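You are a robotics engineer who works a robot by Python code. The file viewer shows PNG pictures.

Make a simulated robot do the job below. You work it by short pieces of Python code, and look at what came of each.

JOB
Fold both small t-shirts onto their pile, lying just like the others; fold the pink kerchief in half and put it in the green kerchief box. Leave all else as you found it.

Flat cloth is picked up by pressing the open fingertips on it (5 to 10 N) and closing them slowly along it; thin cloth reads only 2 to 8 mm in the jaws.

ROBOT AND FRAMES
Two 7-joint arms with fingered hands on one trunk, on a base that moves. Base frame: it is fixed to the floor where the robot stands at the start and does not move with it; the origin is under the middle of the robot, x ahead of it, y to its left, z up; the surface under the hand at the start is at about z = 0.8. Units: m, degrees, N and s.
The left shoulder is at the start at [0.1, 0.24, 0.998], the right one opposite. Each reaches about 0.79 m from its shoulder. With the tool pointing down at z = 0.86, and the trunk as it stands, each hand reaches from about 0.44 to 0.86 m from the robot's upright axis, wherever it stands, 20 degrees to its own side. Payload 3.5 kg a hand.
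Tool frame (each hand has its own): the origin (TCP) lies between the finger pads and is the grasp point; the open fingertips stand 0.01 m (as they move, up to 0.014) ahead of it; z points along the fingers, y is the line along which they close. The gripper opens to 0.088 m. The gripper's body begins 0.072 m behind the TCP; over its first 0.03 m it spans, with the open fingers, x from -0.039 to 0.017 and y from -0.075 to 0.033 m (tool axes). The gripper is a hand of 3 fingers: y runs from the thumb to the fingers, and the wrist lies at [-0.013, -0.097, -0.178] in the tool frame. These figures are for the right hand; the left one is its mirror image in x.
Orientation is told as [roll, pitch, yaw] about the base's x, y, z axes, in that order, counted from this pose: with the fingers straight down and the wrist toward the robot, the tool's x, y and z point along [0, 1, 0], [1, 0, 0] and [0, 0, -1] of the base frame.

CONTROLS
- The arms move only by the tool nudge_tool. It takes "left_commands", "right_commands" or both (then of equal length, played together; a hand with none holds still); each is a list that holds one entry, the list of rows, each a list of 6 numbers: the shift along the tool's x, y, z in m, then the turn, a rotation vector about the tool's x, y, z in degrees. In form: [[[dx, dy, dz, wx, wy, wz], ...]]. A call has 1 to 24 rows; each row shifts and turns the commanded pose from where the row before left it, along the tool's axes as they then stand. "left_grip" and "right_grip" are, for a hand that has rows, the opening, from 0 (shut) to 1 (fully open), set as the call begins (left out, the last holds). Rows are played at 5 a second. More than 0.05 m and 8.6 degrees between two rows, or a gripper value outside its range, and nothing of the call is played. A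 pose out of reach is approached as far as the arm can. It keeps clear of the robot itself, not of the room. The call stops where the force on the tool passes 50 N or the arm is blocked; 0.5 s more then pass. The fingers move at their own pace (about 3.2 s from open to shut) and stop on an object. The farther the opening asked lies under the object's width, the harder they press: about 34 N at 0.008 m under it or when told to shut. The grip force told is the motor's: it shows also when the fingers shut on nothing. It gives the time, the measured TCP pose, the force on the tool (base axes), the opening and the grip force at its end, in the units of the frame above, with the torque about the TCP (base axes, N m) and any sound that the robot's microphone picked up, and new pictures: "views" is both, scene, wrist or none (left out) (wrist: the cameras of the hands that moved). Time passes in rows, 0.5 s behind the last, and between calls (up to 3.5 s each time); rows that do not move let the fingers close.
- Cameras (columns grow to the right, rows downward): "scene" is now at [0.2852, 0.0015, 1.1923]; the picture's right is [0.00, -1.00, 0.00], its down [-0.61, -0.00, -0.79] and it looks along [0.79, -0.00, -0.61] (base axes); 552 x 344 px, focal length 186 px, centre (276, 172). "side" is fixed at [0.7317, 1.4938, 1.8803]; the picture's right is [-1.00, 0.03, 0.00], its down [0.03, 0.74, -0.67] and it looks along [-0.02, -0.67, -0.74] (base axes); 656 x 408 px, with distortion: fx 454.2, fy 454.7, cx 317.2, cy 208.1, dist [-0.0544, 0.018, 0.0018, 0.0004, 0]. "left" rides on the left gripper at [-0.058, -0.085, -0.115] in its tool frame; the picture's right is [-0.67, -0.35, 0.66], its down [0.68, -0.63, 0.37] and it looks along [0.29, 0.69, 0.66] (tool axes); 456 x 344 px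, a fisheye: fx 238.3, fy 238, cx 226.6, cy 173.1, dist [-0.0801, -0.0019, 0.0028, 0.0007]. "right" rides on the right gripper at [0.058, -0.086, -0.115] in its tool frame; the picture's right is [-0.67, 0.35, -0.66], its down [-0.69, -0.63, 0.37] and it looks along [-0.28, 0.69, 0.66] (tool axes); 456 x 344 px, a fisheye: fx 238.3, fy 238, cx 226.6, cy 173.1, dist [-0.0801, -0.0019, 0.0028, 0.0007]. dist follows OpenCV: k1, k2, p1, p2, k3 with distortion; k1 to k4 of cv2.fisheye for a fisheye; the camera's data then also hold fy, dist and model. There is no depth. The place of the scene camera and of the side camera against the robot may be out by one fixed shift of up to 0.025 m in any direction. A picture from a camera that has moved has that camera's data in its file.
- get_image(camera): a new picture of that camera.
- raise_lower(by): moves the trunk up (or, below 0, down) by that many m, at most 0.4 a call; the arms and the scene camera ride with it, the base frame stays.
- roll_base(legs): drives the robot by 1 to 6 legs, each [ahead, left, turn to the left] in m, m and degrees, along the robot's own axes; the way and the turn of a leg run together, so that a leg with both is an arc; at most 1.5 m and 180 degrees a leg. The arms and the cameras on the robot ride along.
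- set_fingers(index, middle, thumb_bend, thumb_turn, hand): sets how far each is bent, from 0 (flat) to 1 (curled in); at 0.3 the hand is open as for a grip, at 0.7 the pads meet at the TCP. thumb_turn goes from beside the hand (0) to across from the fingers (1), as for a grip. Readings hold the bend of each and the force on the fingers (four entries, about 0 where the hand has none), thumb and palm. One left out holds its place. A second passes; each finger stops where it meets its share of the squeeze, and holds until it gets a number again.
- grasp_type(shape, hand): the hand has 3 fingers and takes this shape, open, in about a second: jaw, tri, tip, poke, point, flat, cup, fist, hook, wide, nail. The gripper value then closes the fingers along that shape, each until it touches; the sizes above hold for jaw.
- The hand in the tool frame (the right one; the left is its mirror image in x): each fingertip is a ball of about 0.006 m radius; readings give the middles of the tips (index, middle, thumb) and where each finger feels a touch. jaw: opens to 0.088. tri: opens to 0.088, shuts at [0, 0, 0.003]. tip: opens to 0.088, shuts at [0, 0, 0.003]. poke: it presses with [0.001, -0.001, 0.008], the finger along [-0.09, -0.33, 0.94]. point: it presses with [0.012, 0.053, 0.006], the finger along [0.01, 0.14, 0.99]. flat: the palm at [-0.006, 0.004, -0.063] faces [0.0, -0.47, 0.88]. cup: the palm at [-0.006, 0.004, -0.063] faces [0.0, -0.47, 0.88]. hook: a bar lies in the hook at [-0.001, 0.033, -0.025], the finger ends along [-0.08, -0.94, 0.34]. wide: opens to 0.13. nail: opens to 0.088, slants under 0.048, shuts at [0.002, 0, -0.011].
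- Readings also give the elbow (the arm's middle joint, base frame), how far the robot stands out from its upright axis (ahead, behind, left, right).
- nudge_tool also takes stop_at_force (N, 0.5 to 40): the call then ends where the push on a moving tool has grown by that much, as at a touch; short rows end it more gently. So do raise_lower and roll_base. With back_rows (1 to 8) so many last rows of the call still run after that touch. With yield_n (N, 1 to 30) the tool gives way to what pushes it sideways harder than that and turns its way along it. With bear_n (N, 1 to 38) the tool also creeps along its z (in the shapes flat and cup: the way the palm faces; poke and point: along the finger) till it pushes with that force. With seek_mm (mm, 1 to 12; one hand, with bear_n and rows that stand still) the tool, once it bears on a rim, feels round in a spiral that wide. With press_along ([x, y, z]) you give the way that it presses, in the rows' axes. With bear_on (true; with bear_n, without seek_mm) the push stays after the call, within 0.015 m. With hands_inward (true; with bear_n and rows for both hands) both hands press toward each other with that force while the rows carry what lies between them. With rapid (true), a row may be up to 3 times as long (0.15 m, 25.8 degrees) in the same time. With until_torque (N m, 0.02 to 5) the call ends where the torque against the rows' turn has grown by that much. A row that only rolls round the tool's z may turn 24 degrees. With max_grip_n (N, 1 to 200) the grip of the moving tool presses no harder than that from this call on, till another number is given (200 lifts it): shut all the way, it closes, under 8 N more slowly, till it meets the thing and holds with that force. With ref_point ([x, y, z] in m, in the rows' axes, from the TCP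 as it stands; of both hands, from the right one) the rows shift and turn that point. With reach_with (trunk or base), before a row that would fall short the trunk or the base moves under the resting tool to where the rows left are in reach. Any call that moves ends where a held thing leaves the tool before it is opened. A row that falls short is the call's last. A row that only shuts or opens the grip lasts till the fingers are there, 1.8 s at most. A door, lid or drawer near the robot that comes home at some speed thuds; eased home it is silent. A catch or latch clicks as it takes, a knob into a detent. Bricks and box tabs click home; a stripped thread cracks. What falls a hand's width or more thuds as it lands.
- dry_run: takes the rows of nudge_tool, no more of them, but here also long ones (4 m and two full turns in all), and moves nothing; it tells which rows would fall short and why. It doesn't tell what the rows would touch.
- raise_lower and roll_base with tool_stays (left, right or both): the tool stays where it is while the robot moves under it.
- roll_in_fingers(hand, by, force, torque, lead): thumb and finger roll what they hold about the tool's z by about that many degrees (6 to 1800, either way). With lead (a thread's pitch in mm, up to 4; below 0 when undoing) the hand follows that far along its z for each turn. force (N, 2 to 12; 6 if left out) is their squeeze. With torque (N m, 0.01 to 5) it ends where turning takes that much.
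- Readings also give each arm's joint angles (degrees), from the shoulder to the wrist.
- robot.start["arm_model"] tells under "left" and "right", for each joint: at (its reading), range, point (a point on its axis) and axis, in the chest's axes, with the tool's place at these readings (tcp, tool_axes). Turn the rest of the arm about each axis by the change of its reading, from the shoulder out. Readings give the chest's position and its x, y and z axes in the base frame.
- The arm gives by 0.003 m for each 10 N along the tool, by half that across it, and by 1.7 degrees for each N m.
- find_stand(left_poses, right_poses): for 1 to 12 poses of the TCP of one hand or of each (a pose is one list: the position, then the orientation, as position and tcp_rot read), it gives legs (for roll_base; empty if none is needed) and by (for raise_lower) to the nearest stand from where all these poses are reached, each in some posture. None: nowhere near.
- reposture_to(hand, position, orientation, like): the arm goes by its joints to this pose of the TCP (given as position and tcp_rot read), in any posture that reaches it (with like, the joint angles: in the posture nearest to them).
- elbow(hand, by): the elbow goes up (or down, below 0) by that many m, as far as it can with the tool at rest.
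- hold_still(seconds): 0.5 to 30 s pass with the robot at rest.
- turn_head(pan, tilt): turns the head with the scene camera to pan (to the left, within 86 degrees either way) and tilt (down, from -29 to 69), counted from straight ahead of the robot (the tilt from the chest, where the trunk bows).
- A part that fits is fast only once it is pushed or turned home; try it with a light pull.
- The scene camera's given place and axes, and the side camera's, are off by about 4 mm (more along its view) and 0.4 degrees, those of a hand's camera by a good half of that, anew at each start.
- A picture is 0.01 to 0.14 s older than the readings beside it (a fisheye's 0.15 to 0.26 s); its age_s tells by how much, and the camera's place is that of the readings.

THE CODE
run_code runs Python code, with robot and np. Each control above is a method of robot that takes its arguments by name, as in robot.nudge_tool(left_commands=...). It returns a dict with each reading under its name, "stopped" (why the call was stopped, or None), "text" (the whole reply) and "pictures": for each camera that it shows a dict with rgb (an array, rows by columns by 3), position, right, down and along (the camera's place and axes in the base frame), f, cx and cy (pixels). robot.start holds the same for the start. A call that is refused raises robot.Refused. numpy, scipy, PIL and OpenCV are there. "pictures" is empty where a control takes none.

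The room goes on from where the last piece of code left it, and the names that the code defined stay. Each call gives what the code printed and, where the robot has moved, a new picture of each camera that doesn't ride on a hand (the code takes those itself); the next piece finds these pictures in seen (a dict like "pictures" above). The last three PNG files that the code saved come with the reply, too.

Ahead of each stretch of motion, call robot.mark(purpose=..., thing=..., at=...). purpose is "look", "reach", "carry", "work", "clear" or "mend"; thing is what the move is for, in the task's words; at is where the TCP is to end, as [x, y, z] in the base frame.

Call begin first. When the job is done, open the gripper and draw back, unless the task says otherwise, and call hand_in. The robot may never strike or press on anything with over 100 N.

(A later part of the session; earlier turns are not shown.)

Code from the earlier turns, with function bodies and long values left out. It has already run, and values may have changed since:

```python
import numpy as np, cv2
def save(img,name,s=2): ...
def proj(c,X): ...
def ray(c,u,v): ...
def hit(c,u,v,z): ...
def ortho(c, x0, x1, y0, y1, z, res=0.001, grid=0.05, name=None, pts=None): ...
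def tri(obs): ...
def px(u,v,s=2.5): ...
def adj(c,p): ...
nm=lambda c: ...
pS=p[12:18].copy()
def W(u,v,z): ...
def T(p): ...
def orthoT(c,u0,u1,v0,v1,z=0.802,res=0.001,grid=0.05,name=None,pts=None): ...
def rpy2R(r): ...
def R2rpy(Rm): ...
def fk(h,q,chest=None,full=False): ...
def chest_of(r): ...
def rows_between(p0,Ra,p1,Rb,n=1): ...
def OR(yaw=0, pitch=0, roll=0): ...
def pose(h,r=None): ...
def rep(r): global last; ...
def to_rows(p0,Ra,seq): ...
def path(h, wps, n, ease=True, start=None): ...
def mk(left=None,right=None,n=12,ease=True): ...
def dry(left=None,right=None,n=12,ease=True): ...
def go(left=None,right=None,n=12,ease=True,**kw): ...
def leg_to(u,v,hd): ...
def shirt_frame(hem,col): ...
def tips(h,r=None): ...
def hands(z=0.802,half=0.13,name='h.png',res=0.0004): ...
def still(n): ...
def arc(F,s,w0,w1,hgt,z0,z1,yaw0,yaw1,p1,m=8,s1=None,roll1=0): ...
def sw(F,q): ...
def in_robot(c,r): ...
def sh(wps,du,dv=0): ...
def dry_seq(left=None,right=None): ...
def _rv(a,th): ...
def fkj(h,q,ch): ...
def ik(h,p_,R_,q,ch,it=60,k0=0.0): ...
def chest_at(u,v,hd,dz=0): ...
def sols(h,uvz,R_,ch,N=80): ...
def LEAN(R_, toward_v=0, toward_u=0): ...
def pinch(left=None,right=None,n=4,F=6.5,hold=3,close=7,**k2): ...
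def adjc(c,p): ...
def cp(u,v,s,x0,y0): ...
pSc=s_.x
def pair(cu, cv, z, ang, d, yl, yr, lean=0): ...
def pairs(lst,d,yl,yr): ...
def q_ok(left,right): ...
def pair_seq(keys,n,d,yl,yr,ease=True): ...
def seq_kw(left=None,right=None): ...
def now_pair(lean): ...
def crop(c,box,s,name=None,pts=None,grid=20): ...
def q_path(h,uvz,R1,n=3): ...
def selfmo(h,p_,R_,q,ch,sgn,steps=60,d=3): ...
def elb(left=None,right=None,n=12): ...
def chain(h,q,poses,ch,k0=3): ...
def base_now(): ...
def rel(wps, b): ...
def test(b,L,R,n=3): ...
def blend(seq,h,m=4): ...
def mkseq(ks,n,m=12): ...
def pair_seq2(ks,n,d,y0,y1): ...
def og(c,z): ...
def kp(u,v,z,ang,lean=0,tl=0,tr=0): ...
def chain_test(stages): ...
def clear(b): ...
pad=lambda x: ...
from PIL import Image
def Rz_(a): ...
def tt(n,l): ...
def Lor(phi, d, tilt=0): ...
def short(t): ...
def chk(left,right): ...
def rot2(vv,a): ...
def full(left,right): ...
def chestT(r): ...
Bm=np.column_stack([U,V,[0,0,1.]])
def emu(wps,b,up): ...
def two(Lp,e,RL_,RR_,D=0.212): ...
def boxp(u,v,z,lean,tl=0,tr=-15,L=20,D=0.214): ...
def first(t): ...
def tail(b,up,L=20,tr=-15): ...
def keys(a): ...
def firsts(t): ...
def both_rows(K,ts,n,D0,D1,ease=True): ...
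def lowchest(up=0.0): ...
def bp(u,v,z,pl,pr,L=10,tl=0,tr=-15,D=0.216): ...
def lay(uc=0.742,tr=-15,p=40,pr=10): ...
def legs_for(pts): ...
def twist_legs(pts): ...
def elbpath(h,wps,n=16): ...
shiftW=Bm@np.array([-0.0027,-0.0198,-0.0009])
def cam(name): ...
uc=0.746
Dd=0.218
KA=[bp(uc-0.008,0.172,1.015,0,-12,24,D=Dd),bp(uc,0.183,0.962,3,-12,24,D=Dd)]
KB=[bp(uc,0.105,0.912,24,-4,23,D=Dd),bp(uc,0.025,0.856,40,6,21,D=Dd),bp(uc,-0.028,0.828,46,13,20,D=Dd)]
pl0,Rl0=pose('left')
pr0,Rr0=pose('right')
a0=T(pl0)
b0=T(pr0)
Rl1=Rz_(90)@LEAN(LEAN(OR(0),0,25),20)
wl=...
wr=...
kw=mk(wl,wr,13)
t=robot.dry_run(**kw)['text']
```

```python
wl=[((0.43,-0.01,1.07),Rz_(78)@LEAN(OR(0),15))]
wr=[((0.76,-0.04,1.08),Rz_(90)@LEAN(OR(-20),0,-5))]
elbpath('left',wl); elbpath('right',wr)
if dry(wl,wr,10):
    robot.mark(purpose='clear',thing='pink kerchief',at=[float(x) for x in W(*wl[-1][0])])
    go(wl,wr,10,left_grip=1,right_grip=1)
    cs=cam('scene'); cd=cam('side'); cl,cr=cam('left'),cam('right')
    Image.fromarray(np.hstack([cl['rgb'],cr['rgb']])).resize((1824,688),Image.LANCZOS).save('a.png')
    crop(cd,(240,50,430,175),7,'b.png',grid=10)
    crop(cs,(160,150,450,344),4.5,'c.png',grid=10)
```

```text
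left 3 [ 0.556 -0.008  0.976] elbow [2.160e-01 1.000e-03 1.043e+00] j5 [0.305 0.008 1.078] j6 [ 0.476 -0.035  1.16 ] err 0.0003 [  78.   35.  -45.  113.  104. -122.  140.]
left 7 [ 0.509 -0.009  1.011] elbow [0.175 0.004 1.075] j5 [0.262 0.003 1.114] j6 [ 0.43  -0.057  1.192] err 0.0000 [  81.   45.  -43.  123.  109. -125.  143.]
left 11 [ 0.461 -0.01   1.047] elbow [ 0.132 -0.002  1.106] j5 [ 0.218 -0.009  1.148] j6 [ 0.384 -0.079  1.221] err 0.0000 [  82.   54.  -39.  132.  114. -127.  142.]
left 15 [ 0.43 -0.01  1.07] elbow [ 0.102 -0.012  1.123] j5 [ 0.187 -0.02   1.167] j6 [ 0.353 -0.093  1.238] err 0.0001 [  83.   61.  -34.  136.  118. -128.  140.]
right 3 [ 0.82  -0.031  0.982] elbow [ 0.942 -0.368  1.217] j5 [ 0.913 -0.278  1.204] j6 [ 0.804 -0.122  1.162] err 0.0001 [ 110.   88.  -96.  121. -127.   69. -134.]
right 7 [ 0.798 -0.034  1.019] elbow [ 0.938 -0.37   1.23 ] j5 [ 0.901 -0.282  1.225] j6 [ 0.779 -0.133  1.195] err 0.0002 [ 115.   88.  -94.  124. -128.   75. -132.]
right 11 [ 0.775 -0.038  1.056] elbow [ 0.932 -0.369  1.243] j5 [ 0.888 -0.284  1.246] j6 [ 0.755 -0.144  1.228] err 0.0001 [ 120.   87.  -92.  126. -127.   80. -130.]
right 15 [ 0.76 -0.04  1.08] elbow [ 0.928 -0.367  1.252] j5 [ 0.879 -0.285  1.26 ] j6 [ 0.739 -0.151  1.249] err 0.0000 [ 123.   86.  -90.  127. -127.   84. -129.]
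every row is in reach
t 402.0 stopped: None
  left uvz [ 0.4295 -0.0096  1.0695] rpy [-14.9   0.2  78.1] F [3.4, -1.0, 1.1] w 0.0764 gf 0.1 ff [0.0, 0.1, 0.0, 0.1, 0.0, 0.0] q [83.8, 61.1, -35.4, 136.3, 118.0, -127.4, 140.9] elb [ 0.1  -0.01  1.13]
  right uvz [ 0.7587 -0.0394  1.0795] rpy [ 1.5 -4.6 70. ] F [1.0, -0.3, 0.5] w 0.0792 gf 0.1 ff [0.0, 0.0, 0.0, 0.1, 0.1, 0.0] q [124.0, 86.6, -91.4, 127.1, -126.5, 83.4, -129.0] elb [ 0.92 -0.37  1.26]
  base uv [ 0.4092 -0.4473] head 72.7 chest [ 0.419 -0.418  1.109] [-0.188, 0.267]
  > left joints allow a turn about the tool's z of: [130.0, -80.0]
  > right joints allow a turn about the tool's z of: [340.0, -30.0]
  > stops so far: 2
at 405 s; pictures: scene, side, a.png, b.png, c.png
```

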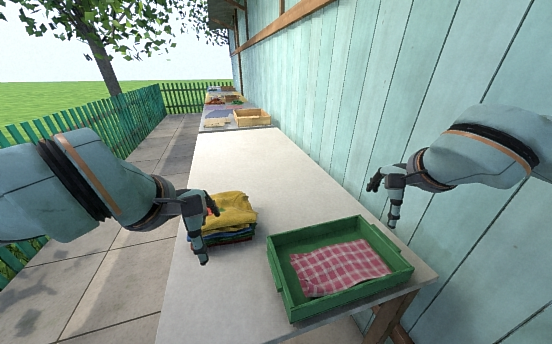

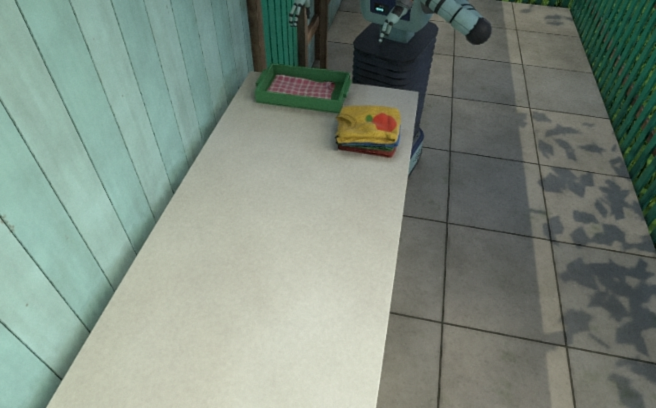

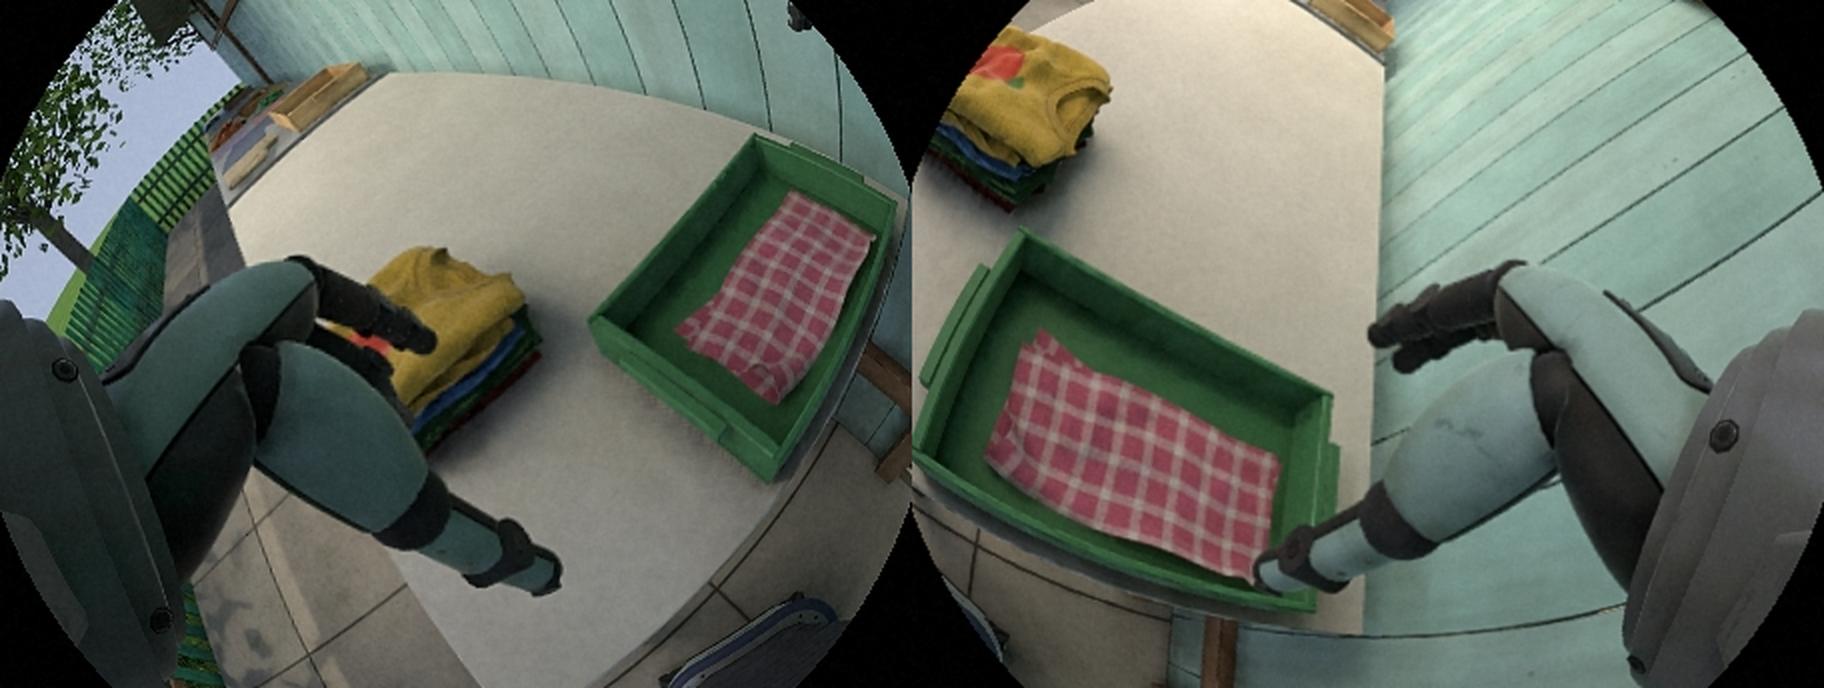

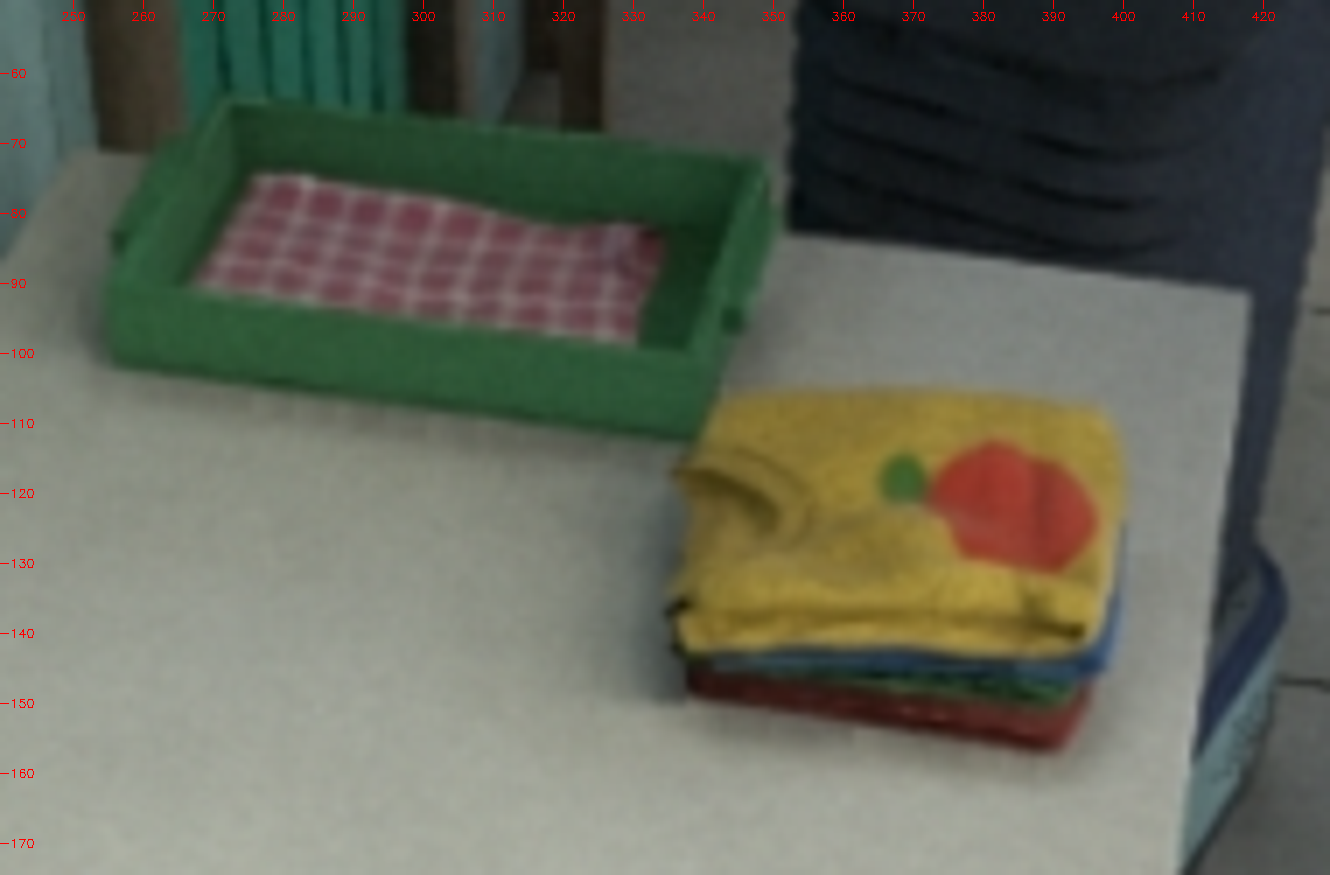

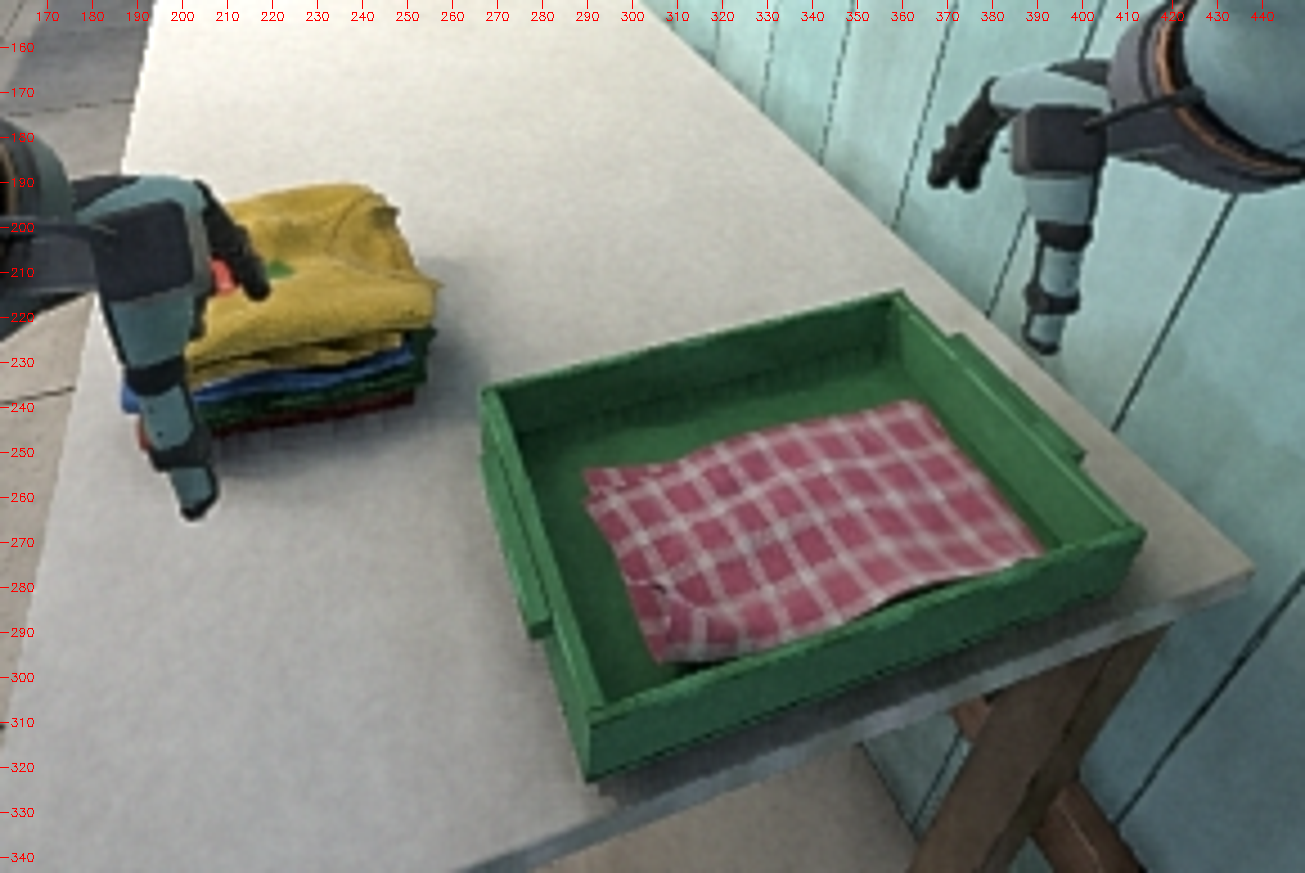

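```python
s0=robot.start['pictures']['side']; s1=cam('side')
Image.fromarray(np.vstack([crop(s0,(240,50,430,175),5,grid=10),crop(s1,(240,50,430,175),5,grid=10)])).save('a.png')
Image.fromarray(np.hstack([s0['rgb'],s1['rgb']])).save('b.png')
```

```text
at 407 s; pictures: a.png, b.png
```

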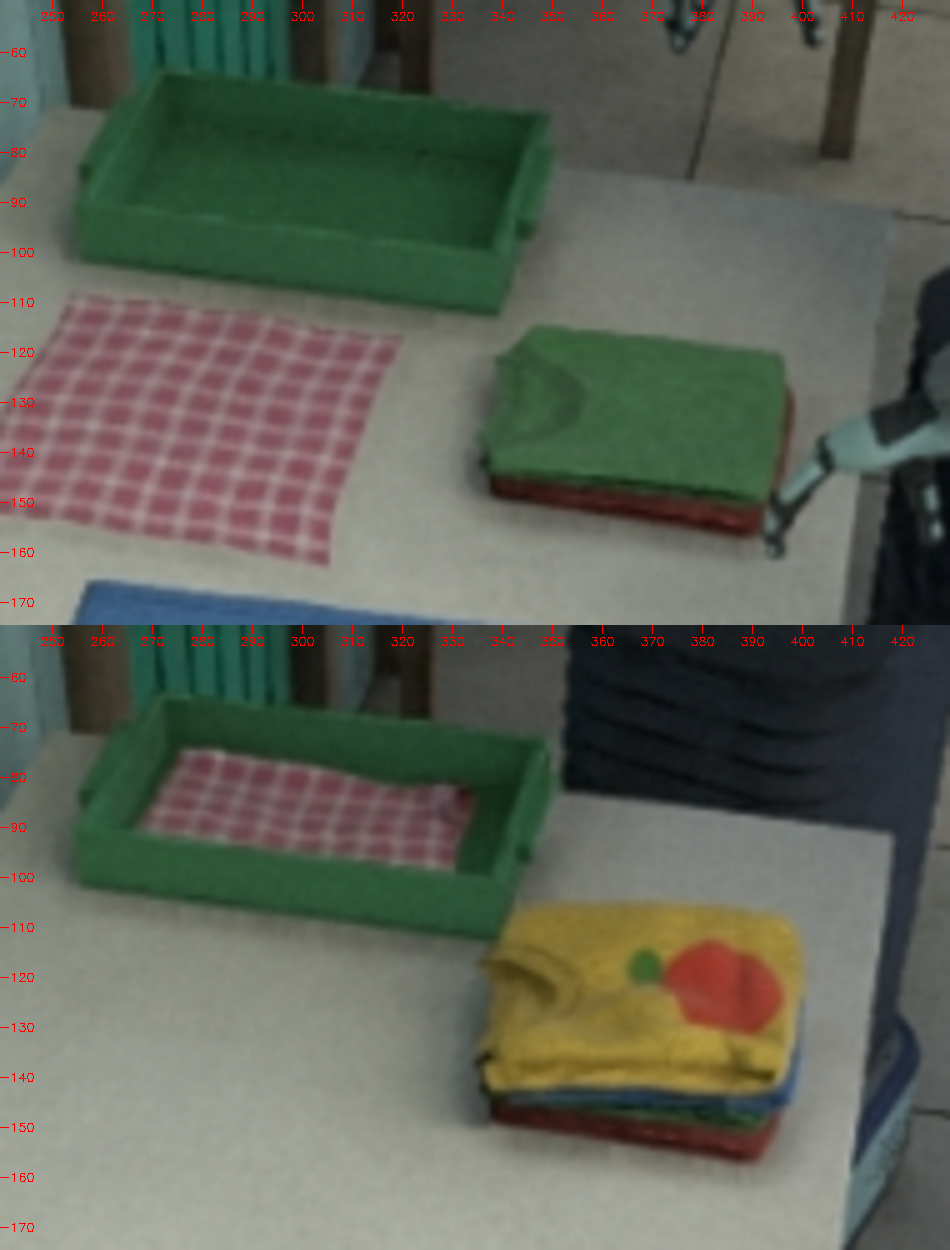

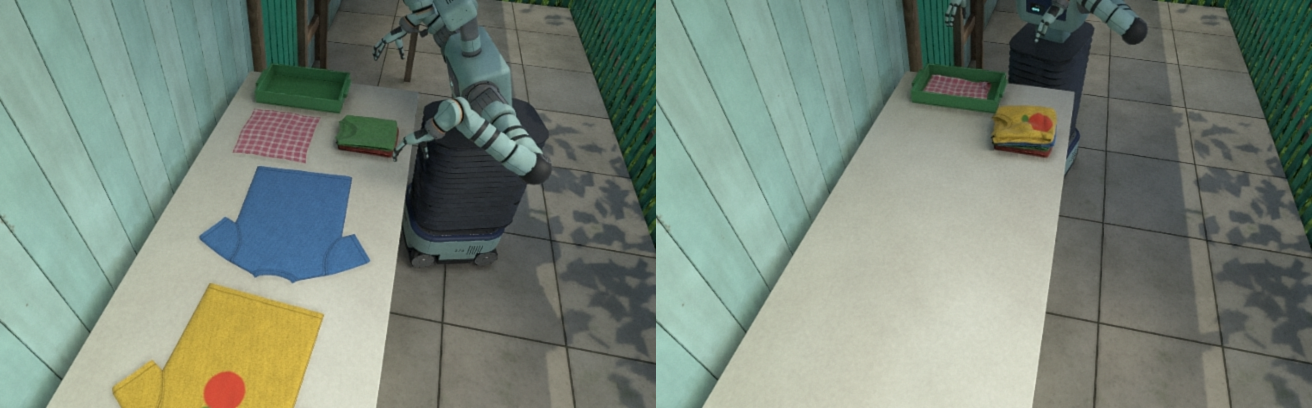

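Request:
hand_in()

```text
Handed in.
```

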